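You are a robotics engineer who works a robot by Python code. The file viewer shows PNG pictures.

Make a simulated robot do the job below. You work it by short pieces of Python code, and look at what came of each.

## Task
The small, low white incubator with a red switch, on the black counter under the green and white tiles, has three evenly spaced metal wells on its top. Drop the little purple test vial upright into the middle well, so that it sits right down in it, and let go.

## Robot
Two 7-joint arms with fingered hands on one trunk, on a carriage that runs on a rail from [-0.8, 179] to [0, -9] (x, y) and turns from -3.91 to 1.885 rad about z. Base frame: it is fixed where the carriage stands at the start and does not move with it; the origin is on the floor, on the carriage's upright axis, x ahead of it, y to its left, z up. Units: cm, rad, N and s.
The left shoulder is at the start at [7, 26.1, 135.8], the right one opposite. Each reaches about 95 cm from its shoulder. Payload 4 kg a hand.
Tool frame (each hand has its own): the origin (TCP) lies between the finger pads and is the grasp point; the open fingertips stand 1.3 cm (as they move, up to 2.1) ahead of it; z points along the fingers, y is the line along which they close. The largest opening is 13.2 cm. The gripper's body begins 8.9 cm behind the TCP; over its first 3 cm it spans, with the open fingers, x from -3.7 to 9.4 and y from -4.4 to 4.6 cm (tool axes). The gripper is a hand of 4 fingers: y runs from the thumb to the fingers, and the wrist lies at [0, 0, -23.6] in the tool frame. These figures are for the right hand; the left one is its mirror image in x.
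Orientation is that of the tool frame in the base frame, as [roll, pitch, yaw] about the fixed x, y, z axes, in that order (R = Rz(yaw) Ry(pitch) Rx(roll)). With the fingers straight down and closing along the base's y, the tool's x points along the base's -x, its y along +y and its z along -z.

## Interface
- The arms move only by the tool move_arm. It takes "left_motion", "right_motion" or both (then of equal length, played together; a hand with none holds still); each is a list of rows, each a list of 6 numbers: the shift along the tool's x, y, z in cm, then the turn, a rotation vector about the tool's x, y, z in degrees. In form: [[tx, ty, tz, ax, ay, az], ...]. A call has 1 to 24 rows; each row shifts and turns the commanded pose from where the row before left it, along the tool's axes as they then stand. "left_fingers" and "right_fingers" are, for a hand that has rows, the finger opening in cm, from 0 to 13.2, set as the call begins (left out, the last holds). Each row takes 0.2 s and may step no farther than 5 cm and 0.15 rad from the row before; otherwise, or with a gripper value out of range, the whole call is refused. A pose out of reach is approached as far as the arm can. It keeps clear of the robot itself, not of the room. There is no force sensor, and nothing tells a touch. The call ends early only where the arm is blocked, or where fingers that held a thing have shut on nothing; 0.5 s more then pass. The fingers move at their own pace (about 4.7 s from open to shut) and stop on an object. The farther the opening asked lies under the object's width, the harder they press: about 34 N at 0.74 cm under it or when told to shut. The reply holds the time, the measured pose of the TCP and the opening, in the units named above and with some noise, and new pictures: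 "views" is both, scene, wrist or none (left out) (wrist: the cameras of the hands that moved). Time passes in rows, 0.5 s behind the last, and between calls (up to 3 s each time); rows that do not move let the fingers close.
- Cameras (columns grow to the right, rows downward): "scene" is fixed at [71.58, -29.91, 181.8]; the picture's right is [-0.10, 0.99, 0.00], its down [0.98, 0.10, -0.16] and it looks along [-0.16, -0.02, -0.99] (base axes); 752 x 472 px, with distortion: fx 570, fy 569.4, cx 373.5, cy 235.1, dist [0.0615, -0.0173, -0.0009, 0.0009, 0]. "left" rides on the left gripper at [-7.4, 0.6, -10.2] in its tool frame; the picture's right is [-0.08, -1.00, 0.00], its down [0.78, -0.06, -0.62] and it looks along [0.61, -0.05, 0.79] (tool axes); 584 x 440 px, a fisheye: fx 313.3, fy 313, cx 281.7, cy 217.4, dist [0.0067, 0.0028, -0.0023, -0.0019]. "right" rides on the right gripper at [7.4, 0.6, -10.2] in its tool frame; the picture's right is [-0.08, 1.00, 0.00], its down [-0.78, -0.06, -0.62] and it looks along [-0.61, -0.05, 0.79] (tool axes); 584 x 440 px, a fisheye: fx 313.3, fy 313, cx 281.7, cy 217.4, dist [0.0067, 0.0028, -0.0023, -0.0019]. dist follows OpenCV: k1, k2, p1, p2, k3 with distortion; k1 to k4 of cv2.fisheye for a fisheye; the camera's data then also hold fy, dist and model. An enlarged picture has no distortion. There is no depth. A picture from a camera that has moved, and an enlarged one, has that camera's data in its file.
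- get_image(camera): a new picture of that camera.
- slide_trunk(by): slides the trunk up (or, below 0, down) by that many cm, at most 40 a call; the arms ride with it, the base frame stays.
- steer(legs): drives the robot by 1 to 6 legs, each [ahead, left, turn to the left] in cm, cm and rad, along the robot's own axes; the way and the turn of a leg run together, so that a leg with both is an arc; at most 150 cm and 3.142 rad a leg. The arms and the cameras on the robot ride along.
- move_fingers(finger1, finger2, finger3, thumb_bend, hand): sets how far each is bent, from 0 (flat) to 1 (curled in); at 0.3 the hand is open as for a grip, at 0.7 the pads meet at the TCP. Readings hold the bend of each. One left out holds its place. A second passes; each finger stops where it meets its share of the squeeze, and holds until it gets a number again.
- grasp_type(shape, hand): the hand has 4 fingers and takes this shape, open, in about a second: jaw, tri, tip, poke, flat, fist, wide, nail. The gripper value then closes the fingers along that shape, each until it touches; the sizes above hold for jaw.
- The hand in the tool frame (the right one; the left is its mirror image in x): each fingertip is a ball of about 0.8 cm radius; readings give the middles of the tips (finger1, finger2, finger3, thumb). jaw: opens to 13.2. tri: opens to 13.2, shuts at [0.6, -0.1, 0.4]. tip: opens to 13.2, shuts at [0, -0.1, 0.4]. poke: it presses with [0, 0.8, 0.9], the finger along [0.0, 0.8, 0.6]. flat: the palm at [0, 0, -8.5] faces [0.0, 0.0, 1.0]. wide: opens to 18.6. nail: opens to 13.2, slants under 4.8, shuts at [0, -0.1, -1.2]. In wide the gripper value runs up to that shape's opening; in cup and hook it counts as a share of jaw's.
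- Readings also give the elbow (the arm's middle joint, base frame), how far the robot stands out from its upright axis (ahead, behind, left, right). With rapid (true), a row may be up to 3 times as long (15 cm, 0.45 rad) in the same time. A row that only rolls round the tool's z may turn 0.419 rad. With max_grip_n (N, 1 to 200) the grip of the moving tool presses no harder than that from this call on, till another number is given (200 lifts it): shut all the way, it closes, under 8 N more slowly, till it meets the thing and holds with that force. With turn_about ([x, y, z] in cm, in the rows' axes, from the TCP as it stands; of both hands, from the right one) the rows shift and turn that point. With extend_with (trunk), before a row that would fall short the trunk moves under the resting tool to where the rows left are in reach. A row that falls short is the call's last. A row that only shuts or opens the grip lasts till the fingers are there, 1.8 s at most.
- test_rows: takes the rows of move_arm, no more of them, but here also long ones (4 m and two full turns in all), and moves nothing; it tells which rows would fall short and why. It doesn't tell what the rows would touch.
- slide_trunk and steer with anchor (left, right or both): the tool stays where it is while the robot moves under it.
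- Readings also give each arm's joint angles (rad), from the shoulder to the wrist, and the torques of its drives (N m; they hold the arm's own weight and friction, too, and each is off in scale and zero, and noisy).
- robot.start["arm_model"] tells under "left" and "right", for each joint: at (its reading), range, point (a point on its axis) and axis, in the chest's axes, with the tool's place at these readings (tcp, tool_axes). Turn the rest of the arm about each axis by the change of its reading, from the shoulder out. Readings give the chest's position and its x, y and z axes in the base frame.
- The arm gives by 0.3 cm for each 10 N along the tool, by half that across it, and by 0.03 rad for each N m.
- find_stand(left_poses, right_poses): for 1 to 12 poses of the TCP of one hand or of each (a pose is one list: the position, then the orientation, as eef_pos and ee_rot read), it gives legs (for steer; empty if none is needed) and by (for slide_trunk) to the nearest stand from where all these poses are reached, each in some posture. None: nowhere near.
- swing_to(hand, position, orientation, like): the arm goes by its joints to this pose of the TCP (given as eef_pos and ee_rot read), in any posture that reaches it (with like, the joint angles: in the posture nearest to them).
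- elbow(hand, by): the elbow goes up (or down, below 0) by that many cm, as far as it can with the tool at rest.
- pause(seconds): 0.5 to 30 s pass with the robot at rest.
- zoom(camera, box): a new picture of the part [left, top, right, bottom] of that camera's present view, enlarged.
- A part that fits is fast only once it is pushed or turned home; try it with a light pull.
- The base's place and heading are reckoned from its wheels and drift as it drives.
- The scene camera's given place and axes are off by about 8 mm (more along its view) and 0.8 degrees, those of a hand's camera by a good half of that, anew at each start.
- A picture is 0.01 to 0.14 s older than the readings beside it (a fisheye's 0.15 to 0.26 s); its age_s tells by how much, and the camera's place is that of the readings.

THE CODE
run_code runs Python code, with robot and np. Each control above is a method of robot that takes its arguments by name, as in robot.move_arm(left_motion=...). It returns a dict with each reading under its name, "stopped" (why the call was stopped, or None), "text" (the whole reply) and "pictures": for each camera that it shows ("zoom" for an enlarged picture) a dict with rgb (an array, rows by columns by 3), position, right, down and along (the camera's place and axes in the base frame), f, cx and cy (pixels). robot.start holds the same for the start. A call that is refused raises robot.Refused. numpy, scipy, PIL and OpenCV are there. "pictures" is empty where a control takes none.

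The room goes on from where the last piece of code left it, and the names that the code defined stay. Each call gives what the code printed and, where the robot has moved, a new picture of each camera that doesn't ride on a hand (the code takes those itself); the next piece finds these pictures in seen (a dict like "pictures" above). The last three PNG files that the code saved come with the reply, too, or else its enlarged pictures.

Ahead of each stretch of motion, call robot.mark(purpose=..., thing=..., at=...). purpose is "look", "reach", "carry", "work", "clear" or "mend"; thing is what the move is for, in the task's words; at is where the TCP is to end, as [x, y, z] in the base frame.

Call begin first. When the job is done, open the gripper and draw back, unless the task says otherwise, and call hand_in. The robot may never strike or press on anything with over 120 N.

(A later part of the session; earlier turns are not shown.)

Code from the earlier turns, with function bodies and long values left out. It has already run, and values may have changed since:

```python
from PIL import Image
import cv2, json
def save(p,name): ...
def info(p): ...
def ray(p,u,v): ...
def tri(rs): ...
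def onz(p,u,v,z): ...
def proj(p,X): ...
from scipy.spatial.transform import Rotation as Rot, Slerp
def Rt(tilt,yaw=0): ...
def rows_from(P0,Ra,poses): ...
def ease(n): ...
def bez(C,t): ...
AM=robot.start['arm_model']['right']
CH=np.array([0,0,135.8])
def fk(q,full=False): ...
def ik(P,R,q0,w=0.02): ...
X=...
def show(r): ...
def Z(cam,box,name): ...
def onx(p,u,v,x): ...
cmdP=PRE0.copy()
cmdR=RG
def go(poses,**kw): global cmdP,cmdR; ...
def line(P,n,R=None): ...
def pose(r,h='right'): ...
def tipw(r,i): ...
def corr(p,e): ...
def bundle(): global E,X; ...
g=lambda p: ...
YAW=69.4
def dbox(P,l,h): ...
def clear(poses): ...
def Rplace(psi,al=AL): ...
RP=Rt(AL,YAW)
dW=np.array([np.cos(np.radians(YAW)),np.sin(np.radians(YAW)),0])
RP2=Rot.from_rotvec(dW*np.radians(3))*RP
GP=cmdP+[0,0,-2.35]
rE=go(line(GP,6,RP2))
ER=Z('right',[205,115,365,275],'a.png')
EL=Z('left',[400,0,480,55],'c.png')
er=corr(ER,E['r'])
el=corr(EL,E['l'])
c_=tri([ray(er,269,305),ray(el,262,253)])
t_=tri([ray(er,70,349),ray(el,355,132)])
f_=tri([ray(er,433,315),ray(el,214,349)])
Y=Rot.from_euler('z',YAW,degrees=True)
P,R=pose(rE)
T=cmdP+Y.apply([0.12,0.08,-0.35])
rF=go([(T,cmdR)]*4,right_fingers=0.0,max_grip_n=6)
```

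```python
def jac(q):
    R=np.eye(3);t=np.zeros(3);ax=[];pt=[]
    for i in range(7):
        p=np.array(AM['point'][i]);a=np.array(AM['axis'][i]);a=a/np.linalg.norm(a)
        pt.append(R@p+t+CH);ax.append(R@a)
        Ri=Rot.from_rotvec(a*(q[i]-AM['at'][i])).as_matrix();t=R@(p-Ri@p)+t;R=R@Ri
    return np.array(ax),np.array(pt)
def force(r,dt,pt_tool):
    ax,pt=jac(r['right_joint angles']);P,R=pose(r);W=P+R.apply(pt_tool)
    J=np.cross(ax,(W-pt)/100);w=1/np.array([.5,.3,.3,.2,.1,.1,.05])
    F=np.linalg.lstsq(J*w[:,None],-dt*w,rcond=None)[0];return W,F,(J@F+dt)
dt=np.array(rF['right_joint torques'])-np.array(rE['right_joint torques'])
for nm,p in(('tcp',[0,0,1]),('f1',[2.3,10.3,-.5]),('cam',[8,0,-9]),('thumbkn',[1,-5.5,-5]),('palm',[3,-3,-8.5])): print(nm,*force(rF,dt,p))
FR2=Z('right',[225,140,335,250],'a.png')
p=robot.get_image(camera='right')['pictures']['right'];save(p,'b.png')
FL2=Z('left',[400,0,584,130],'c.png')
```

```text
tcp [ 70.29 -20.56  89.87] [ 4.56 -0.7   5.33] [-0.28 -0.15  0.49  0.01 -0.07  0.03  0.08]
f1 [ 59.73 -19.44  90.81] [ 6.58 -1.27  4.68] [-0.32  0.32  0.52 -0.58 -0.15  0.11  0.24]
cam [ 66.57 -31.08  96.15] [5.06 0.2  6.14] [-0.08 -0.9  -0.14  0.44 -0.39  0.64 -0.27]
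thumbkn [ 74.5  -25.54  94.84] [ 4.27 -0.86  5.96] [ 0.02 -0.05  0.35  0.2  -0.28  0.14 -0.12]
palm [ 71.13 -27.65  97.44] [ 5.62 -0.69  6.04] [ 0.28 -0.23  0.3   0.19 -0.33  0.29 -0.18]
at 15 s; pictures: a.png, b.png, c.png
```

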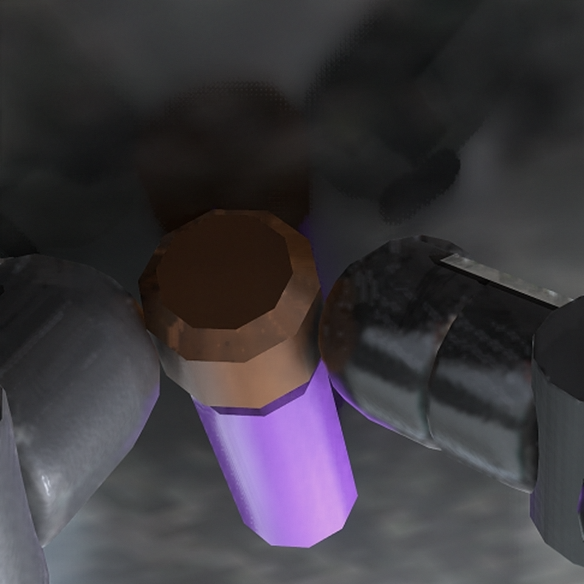

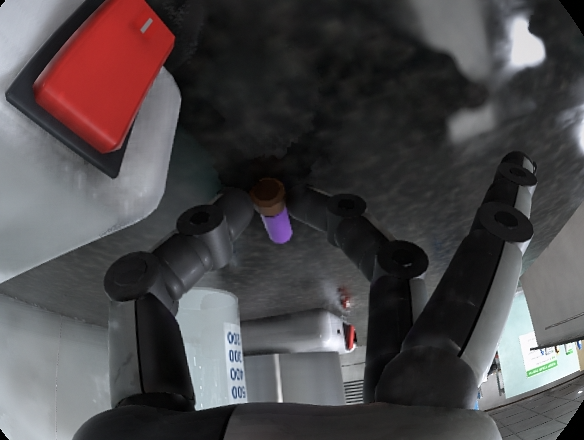

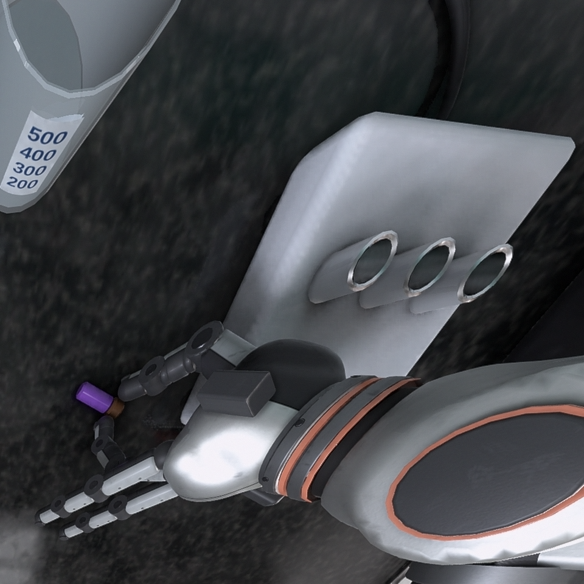

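```python
robot.mark(purpose='carry',thing='little purple test vial',at=[77.8,-34.6,98.7])
rG=go(line(cmdP+[0,0,4.0],7))
GR=Z('right',[205,115,365,275],'a.png')
GL=Z('left',[410,0,490,55],'c.png')
GS=Z('scene',[402,298,482,350],'b.png')
```

```text
cmd [ 69.91 -20.85  94.12]
stopped None
time_s 16.9
right_eef_pos [69.96, -20.89, 94.15]
right_ee_rot [3.087, 0.379, -1.952]
right_opening 0.77
right_bend [0.14, 0.68, 0.08, 0.66]
right_fingertips [[2.34, 9.05, -0.29], [0.04, 1.0, 0.64], [-2.28, 9.5, -0.55], [0.03, -1.62, 0.45]]
right_joint angles [0.976, 0.461, -0.878, 0.855, -1.866, 1.33, 0.546]
right_joint torques [22.03, 2.4, 5.88, 4.66, 1.45, -0.01, -0.11]
right_elbow [36.43, -40.43, 118.53]
chest position [-0.04, 0.01, 135.86]
at 17 s; pictures: scene, a.png, c.png, b.png
```

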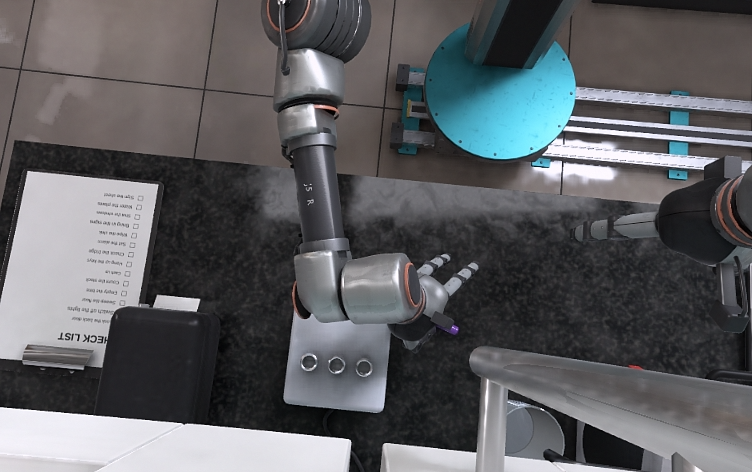

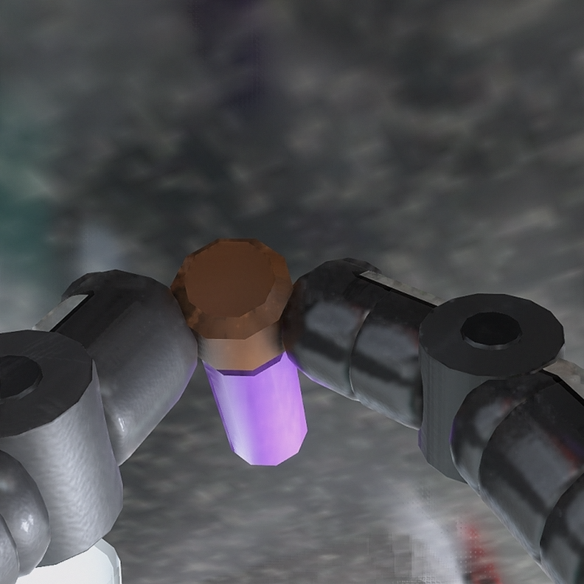

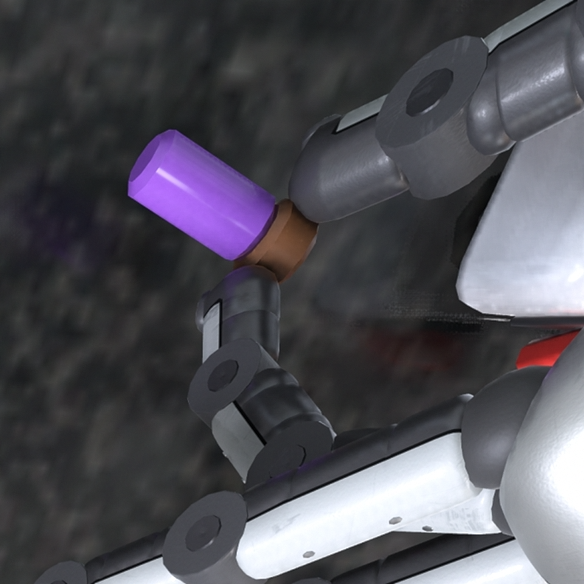

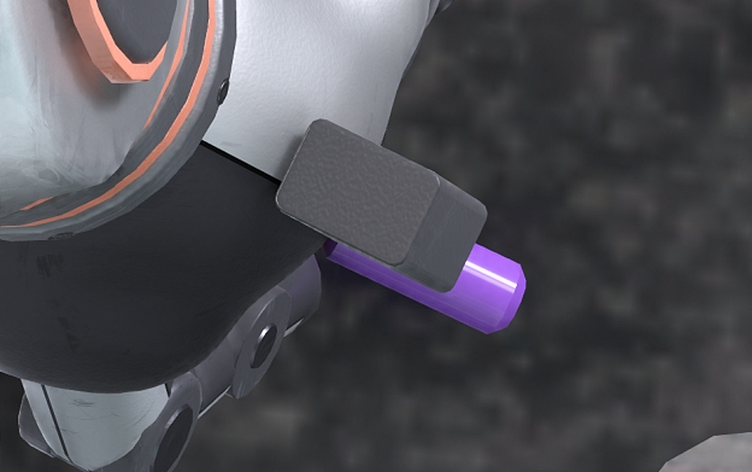

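```python
gr=corr(GR,E['r']);gl=corr(GL,E['l']);gs=corr(GS,E['s'])
cm=tri([ray(gr,232,305),ray(gl,276,240)]);vb=tri([ray(gr,267,426),ray(gl,156,165),ray(gs,505,298)]);print(cm,vb,tri([ray(gl,156,165),ray(gs,505,298)]),tri([ray(gr,267,426),ray(gl,156,165)]))
P,R=pose(rG);cT=R.inv().apply(cm[0]-P);bT=R.inv().apply(vb[0]-P);dT=(bT-cT)/np.linalg.norm(bT-cT);print(cT,bT,dT,np.linalg.norm(bT-cT),np.degrees(np.arctan2(dT[2],-dT[0])))
def upright(R,dT):
    w=R.apply(dT);ax=np.cross(w,[0,0,-1]);return Rot.from_rotvec(ax/np.linalg.norm(ax)*np.arccos(-w[2]))*R
WELL=X['w0'].copy();print(WELL)
botT=cT+dT*3.95
for psi in (-45,-35,0,5,10,15,20):
    RW=upright(Rplace(psi,22),dT);W=WELL+[0,0,1.5]-RW.apply(botT)
    s2=Slerp([0,1],Rot.concatenate([cmdR,RW]))
    pb=[(bez([cmdP,cmdP+[0,0,12],W+[0,0,3],W],t),s2(min(1,t))) for t in np.linspace(0,1,21)[1:]]+[(W-[0,0,2],RW),(W-[0,0,4],RW)]
    q=np.array(rG['right_joint angles']);qs=[]
    for P,R in pb: q,e=ik(P,R,q);qs.append(q)
    print(psi,q,round(e,2),'maxstep %.2f'%np.abs(np.diff(qs,axis=0)).max(),np.degrees((cmdR.inv()*RW).magnitude()).round(),clear(pb).min(0),robot.test_rows(right_motion=rows_from(cmdP,cmdR,pb))['text'].split('\n')[0][:80])
```

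```text
(array([ 70.52, -20.67,  93.09]), [0.14, 0.14]) (array([ 71.61, -17.24,  93.03]), [0.11, 0.15, 0.04]) (array([ 71.66, -17.24,  93.14]), [0.09, 0.09]) (array([ 71.64, -17.23,  93.02]), [0.13, 0.13])
[ 0.   -0.5   1.11] [-3.31 -0.31  2.51] [-0.92  0.05  0.39] 3.5988888353440665 23.00275371478699
[ 78.23 -34.55  97.14]
-45 [ 1.32  0.42 -1.8   1.17 -2.86  1.41  0.41] 0.0 maxstep 0.12 106.0 [1.46 4.05 0.77] every row is in reach
-35 [ 1.41  0.49 -1.95  1.3  -2.86  1.27  0.46] 0.0 maxstep 0.21 111.0 [1.2  4.13 0.74] every row is in reach
0 [ 0.57  0.72 -0.6   1.42 -2.86  0.53 -0.87] 0.0 maxstep 0.42 132.0 [2.5  4.4  0.58] every row is in reach
5 [ 0.82  0.85 -1.02  1.4  -2.86  0.41 -0.59] 0.0 maxstep 0.13 135.0 [2.7  4.46 0.58] every row is in reach
10 [ 0.96  0.89 -1.25  1.35 -2.81  0.28 -0.53] 0.0 maxstep 0.10 139.0 [2.86 4.66 0.58] every row is in reach
15 [ 1.04  0.9  -1.38  1.25 -2.49  0.1  -0.81] 0.0 maxstep 0.12 142.0 [3.01 5.03 0.58] every row is in reach
20 [ 1.3   0.87 -1.87  1.14 -2.12 -0.15 -0.96] 0.0 maxstep 0.38 145.0 [3.08 4.97 0.58] every row is in reach
at 17 s; pictures: scene
```

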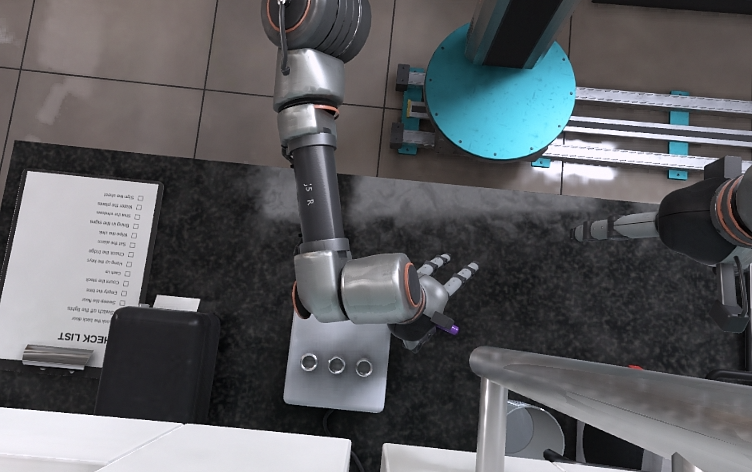

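```python
def trap(n,k=4):
    v=np.minimum(1,np.minimum((np.arange(n)+.5)/k,(n-np.arange(n)-.5)/k));return np.cumsum(v)/v.sum()
RW=upright(Rplace(10,22),dT);W=WELL+[0,0,1.2]-RW.apply(botT)
s2=Slerp([0,1],Rot.concatenate([cmdR,RW]))
pb=[(bez([cmdP,cmdP+[0,0,10],W+[0,0,2.5],W],t),s2(min(1,t))) for t in trap(24)]
print(clear(pb).min(0),dbox(np.array([P+R.apply(botT) for P,R in pb]),[76.9,-39.9,94],[79.5,-29.3,97.1]))
t=robot.test_rows(right_motion=rows_from(cmdP,cmdR,pb))['text'];print(t)
assert t.startswith('every')
robot.mark(purpose='carry',thing='little purple test vial',at=[float(x) for x in W-[0,0,3.7]])
rH=go(pb)
HR=Z('right',[205,150,365,310],'a.png')
HS=Z('scene',[295,335,385,395],'b.png')
HL=Z('left',[500,0,584,70],'c.png')
```

```text
[3.09 4.63 4.22] [13.55 13.55 13.52 13.31 12.87 12.22 11.42 10.51  9.5   8.42  7.29  6.15
  5.06  4.1   3.39  3.02  2.72  2.45  2.2   1.91  1.63  1.42  1.28  1.24]
every row is in reach
right fingertips at the last pose, as now bent (base frame): [[79.5, -44.1, 104.4], [78.1, -36.1, 102.4], [77.5, -44.7, 100.3], [77.4, -33.5, 102.6]]
cmd [ 77.32 -35.24 102.69]
stopped None
time_s 22.1
right_eef_pos [77.46, -35.15, 102.62]
right_ee_rot [-2.993, -1.166, 0.038]
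right_opening 0.82
right_bend [0.16, 0.68, 0.14, 0.66]
right_fingertips [[2.31, 8.92, -0.22], [0.04, 1.0, 0.64], [-2.3, 9.0, -0.19], [0.03, -1.62, 0.45]]
right_joint angles [1.021, 0.935, -1.264, 1.405, -2.683, 0.314, -0.614]
right_joint torques [16.99, 4.64, 8.37, 2.85, 0.44, -0.57, -0.16]
right_elbow [28.48, -54.38, 123.76]
chest position [-0.02, 0.01, 135.82]
at 22 s; pictures: scene, a.png, b.png, c.png
```

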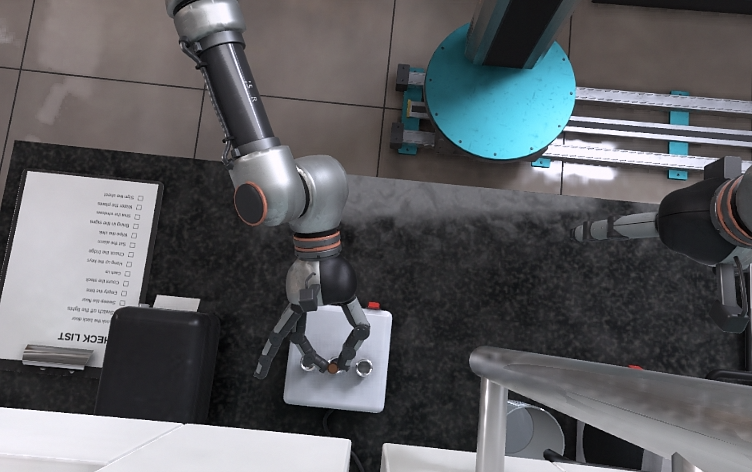

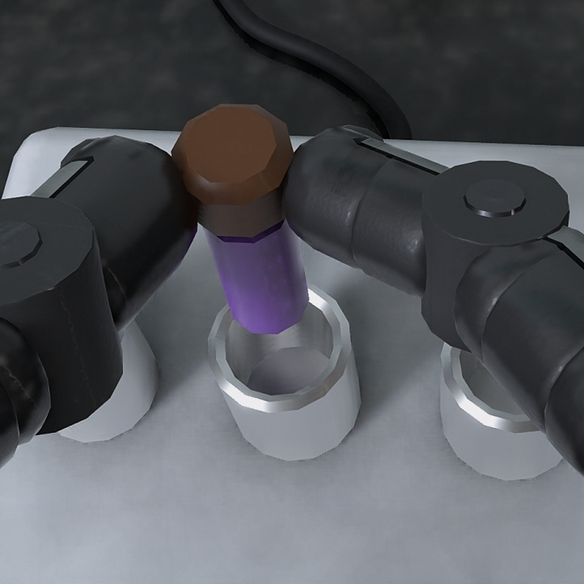

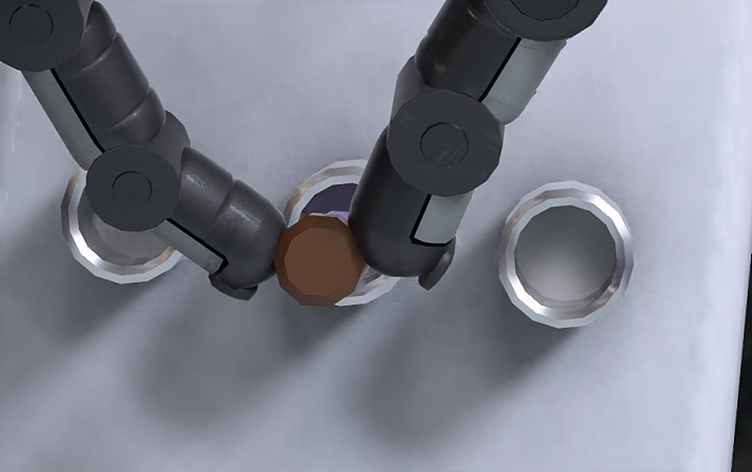

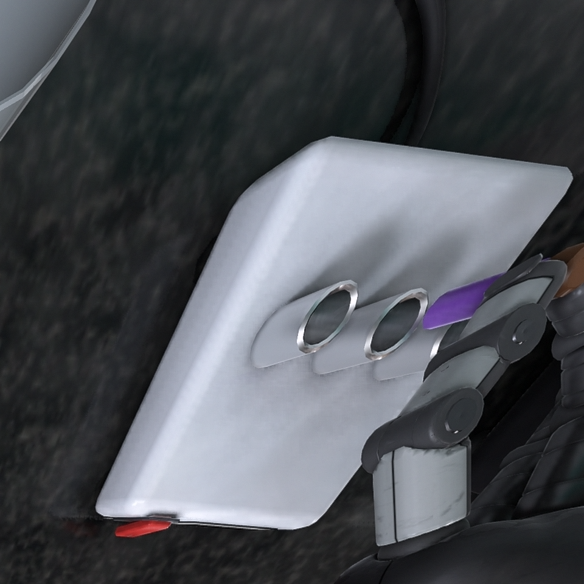

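```python
hr=corr(HR,E['r']);hl=corr(HL,E['l']);hs=corr(HS,E['s'])
w=tri([ray(hr,281,347),ray(hs,347,235),ray(hl,396,325)]);print('well',w)
ct=tri([ray(hr,228,142),ray(hs,319,260)]);print('cap top',ct)
b=tri([ray(hr,269,297),ray(hl,440,311)]);print('bottom',b)
print(ct[0]-w[0],b[0]-w[0])
def overlay(p,q,name,W0,box,sc=3):
    im=cv2.resize(np.asarray(p['rgb']).astype(np.uint8)[box[1]:box[3],box[0]:box[2]],None,fx=sc,fy=sc,interpolation=cv2.INTER_CUBIC)
    for z,rr,col in((0,.92,(0,255,0)),(1.35,.63,(255,255,0)),(5.5,.78,(255,0,0))):
        pts=np.array([(proj(q,W0+[rr*np.cos(a),rr*np.sin(a),z])-box[:2]+.5)*sc for a in np.linspace(0,2*np.pi,40)]).astype(np.int32)
        cv2.polylines(im,[pts],True,col,1)
    Image.fromarray(im).save(name)
overlay(HR,hr,'a.png',w[0],[140,80,400,430]);overlay(HL,hl,'b.png',w[0],[340,210,584,390],4);overlay(HS,hs,'c.png',w[0],[240,140,460,330],4)
```

```text
well (array([ 78.24, -34.63,  97.03]), [0.11, 0.06, 0.12])
cap top (array([ 78.26, -34.72, 103.07]), [0.08, 0.08])
bottom (array([ 78.33, -34.7 ,  98.72]), [0.05, 0.05])
[ 0.01 -0.09  6.04] [ 0.09 -0.06  1.68]
at 22 s; pictures: a.png, b.png, c.png
```

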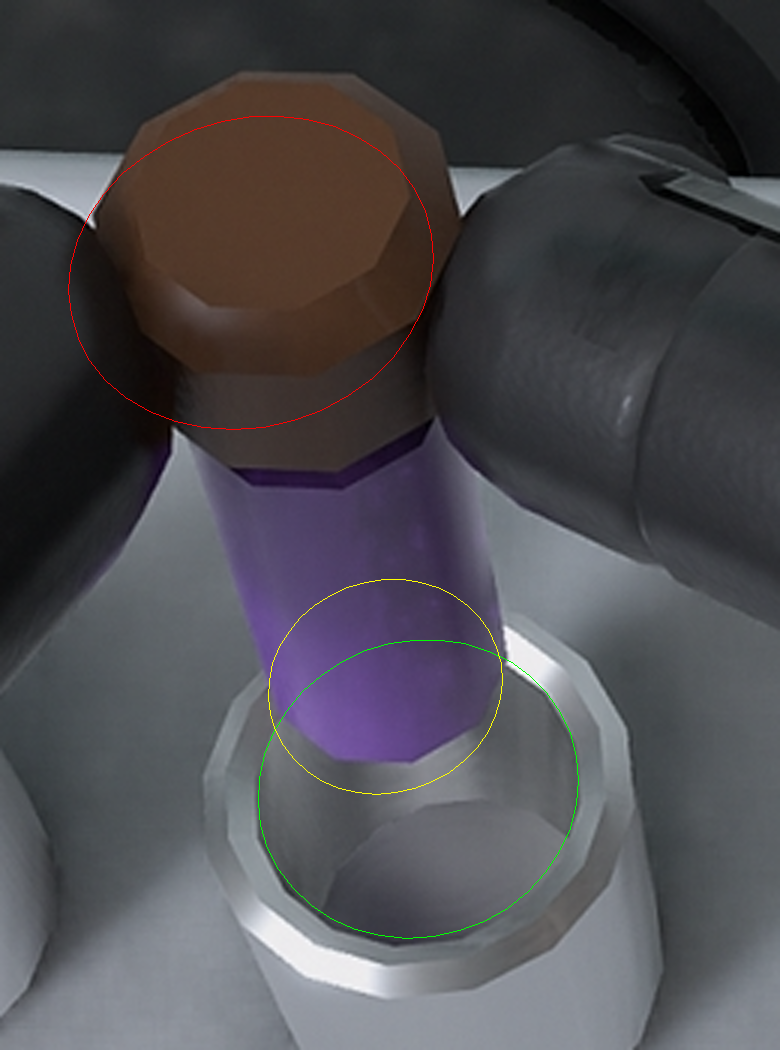

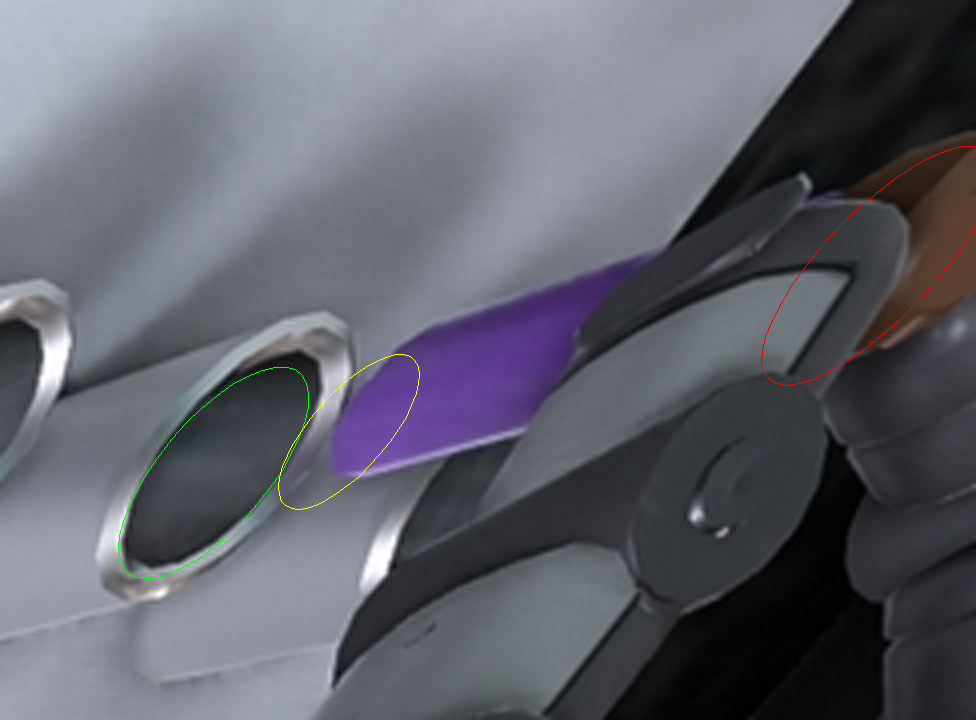

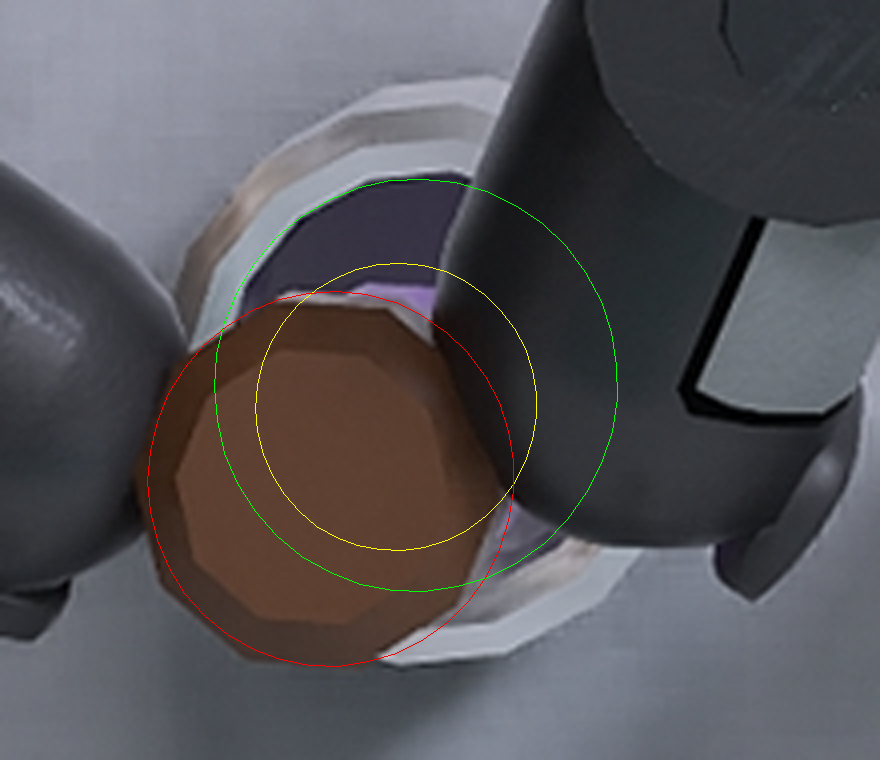

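```python
w_r=onz(hr,281,347,w[0][2])
zs_=np.linspace(93,96.8,200);dd=[np.linalg.norm((onz(hr,298,347,z)-w_r)[:2]) for z in zs_]
depth=w[0][2]-zs_[np.argmin(np.abs(np.array(dd)-0.92))];print('depth',depth)
down=min(1.45+depth-0.08,3.9);print(down)
T=cmdP+[-0.07,0.05,-down]
ps=[(np.r_[cmdP[:2]+(T-cmdP)[:2]*min(1,4*t),cmdP[2]-down*t],cmdR) for t in ease(10)]
rI=go(ps)
IR=Z('right',[205,150,365,310],'a.png')
IS=Z('scene',[295,335,385,395],'b.png')
IL=Z('left',[500,0,584,70],'c.png')
```

```text
depth 2.1810615188689155
3.5510615188689156
cmd [ 77.25 -35.19  99.14]
stopped None
time_s 24.4
right_eef_pos [77.17, -35.25, 99.07]
right_ee_rot [-2.991, -1.166, 0.036]
right_opening 0.83
right_bend [0.14, 0.68, 0.15, 0.66]
right_fingertips [[2.36, 8.98, -0.33], [0.05, 1.07, 0.49], [-2.29, 9.0, -0.27], [0.03, -1.62, 0.45]]
right_joint angles [0.827, 0.873, -1.044, 1.314, -2.587, 0.264, -0.867]
right_joint torques [16.63, 5.83, 8.08, 3.63, 0.65, -0.81, -0.15]
right_elbow [27.17, -52.87, 119.05]
chest position [0.0, -0.04, 135.77]
at 24 s; pictures: scene, a.png, b.png, c.png
```

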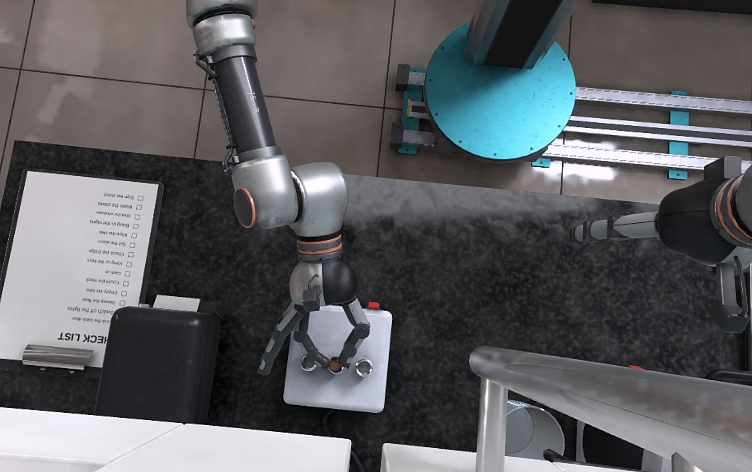

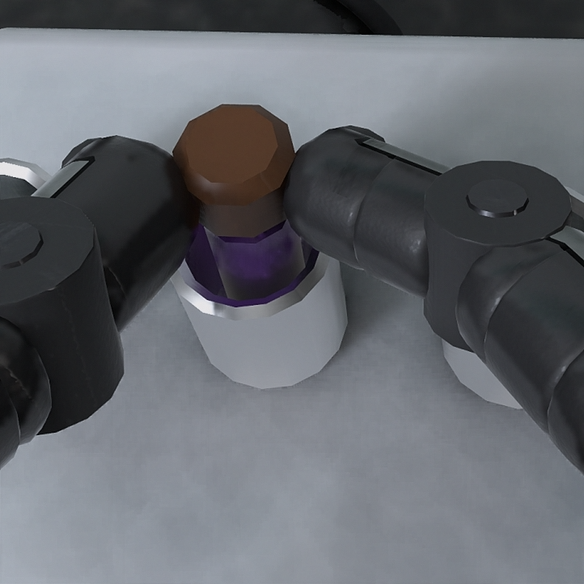

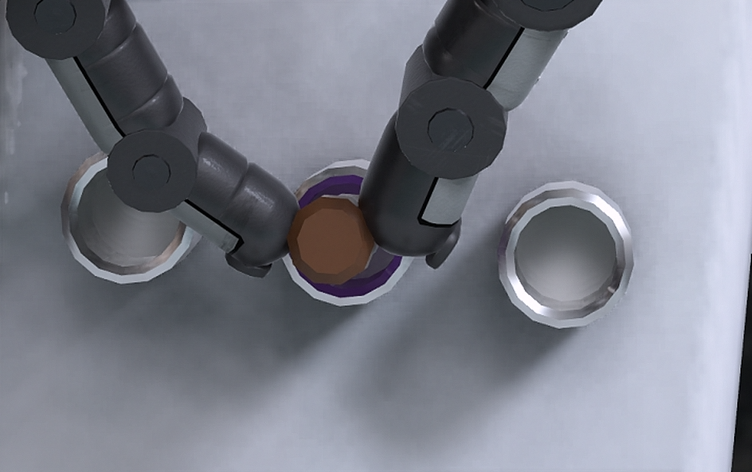

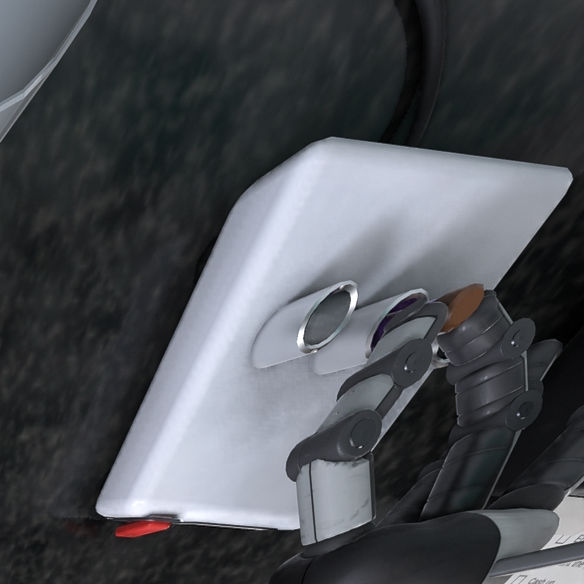

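```python
rJ=go([(cmdP+[0.08,0.08,-0.22],cmdR)])
AWAY=cmdP+np.array([-11,-2,11.])
robot.mark(purpose='clear',thing='little purple test vial',at=[float(x) for x in AWAY])
rK=go([(cmdP,cmdR)],right_fingers=3.2)
KR=Z('right',[205,150,365,310],'a.png')
KS=Z('scene',[295,335,385,395],'b.png')
KL=Z('left',[500,0,584,70],'c.png')
```

```text
cmd [ 77.33 -35.11  98.92]
stopped None
time_s 24.9
right_eef_pos [77.37, -35.06, 99.06]
right_ee_rot [-3.015, -1.168, 0.057]
right_opening 0.83
right_bend [0.14, 0.68, 0.15, 0.66]
right_fingertips [[2.36, 8.98, -0.33], [0.05, 1.07, 0.49], [-2.29, 9.0, -0.27], [0.03, -1.62, 0.45]]
right_joint angles [0.822, 0.864, -1.037, 1.311, -2.599, 0.265, -0.869]
right_joint torques [15.26, 5.7, 7.13, 3.76, 0.6, -0.24, -0.16]
right_elbow [27.14, -52.92, 119.26]
chest position [-0.05, -0.01, 135.78]
cmd [ 77.33 -35.11  98.92]
stopped None
time_s 26.6
right_eef_pos [77.45, -35.03, 98.91]
right_ee_rot [-3.014, -1.166, 0.056]
right_opening 3.25
right_bend [0.02, 0.6, 0.01, 0.6]
right_fingertips [[2.3, 10.11, -1.0], [-0.06, 2.45, 0.65], [-2.22, 10.11, -1.24], [0.06, -2.46, 0.29]]
right_joint angles [0.822, 0.864, -1.037, 1.309, -2.599, 0.267, -0.869]
right_joint torques [17.17, 6.15, 7.84, 3.7, 0.72, -0.72, -0.18]
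right_elbow [27.14, -52.92, 119.26]
chest position [0.0, -0.04, 135.77]
at 27 s; pictures: scene, a.png, b.png, c.png
```

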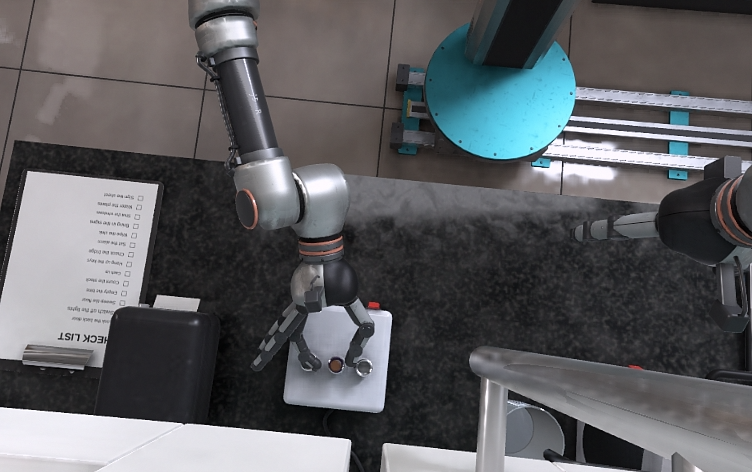

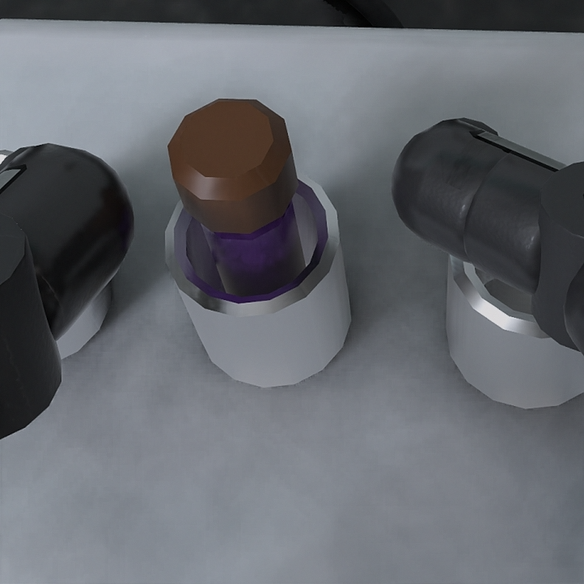

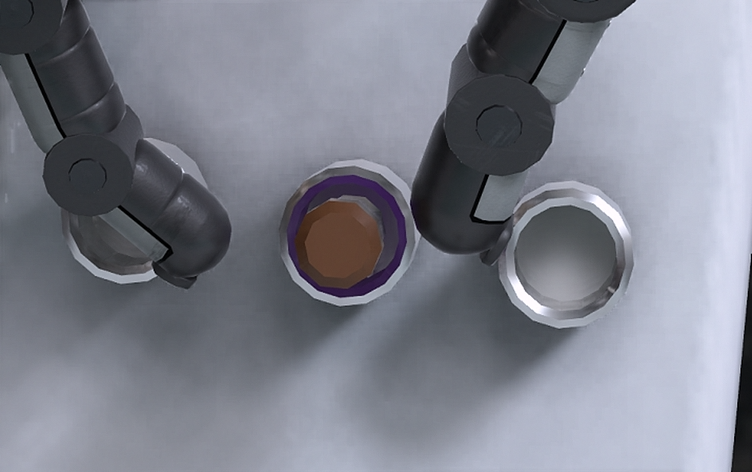

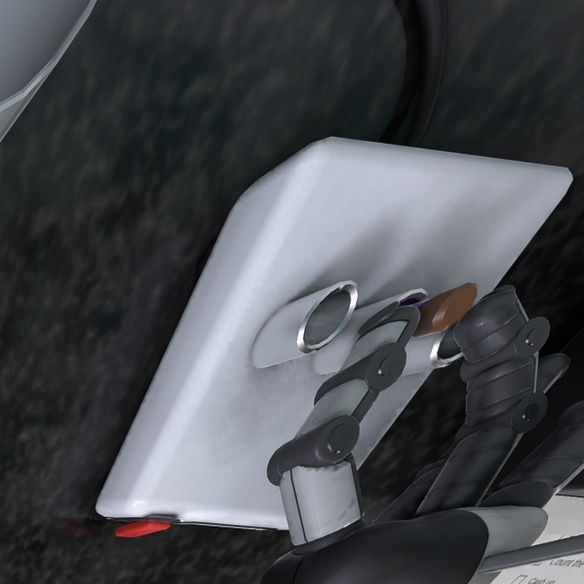

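```python
AWAY=cmdP+np.array([-12,-2,10.])
Rend=Rot.from_euler('y',10,degrees=True)*cmdR
s3=Slerp([0,1],Rot.concatenate([cmdR,Rend]))
ps=[(bez([cmdP,cmdP+[-3,-0.5,5],AWAY],t),s3(min(1,t))) for t in ease(11)]
t=robot.test_rows(right_motion=rows_from(cmdP,cmdR,ps))['text'];print(t)
assert t.startswith('every')
robot.mark(purpose='clear',thing='little purple test vial',at=[float(x) for x in AWAY])
rM=go(ps,right_fingers=9.0)
MR=Z('right',[170,90,400,320],'a.png')
MS=Z('scene',[270,270,430,430],'b.png')
ML=Z('left',[500,0,584,70],'c.png')
```

```text
every row is in reach
right fingertips at the last pose, as now bent (base frame): [[67.3, -47.2, 110.6], [66.2, -39.5, 108.4], [64.7, -47.4, 106.8], [65.2, -34.6, 109.0]]
cmd [ 65.33 -37.11 108.92]
stopped None
time_s 29.2
right_eef_pos [65.22, -36.98, 108.93]
right_ee_rot [-2.982, -0.993, 0.028]
right_opening 8.63
right_bend [0.02, 0.43, 0.01, 0.44]
right_fingertips [[2.3, 10.11, -1.0], [0.01, 5.27, 0.57], [-2.22, 10.11, -1.24], [-0.05, -5.37, 0.4]]
right_joint angles [0.867, 1.239, -1.021, 1.841, -2.32, 0.595, -0.852]
right_joint torques [12.81, 7.09, 8.49, 2.74, 0.71, -0.7, -0.23]
right_elbow [19.23, -60.64, 127.58]
chest position [0.01, -0.04, 135.77]
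at 29 s; pictures: scene, a.png, b.png, c.png
```

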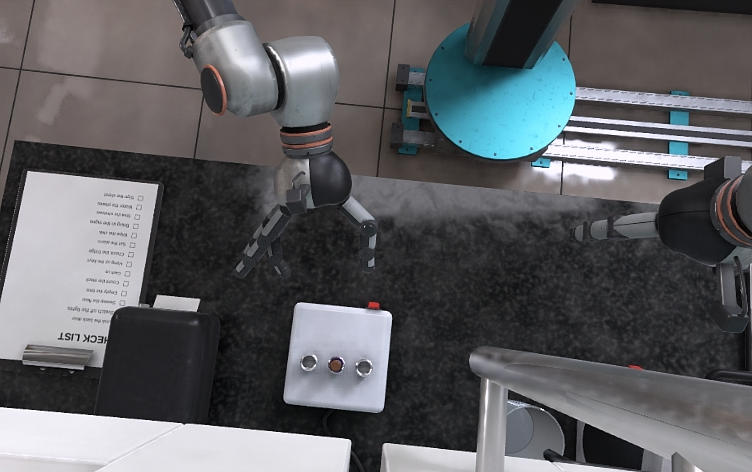

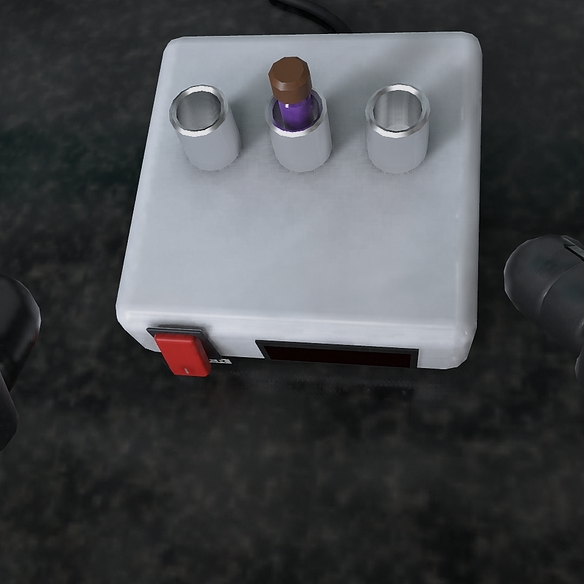

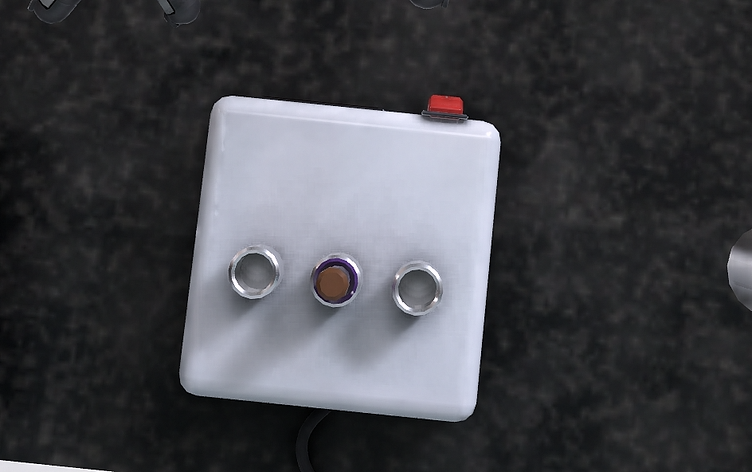

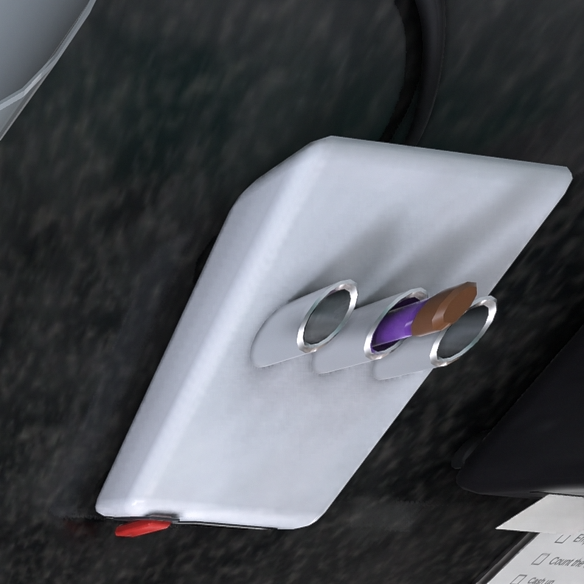

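```python
mr=corr(MR,E['r']);ml=corr(ML,E['l']);ms=corr(MS,E['s'])
ct=tri([ray(mr,289,69),ray(ms,333,283),ray(ml,459,303)]);w2=tri([ray(mr,297,110),ray(ms,336,280),ray(ml,396,325)])
print(ct,w2,ct[0]-w2[0],'bottom below rim',4.55-(ct[0]-w2[0])[2],'well depth',depth)
```

```text
(array([ 78.2 , -34.49,  99.41]), [0.19, 0.06, 0.22]) (array([ 78.16, -34.51,  97.05]), [0.26, 0.05, 0.21]) [0.05 0.02 2.36] bottom below rim 2.1886726433735673 well depth 2.1810615188689155
at 29 s; pictures: none, as the robot has not moved
```

Request:
hand_in()

```text
Handed in.
```

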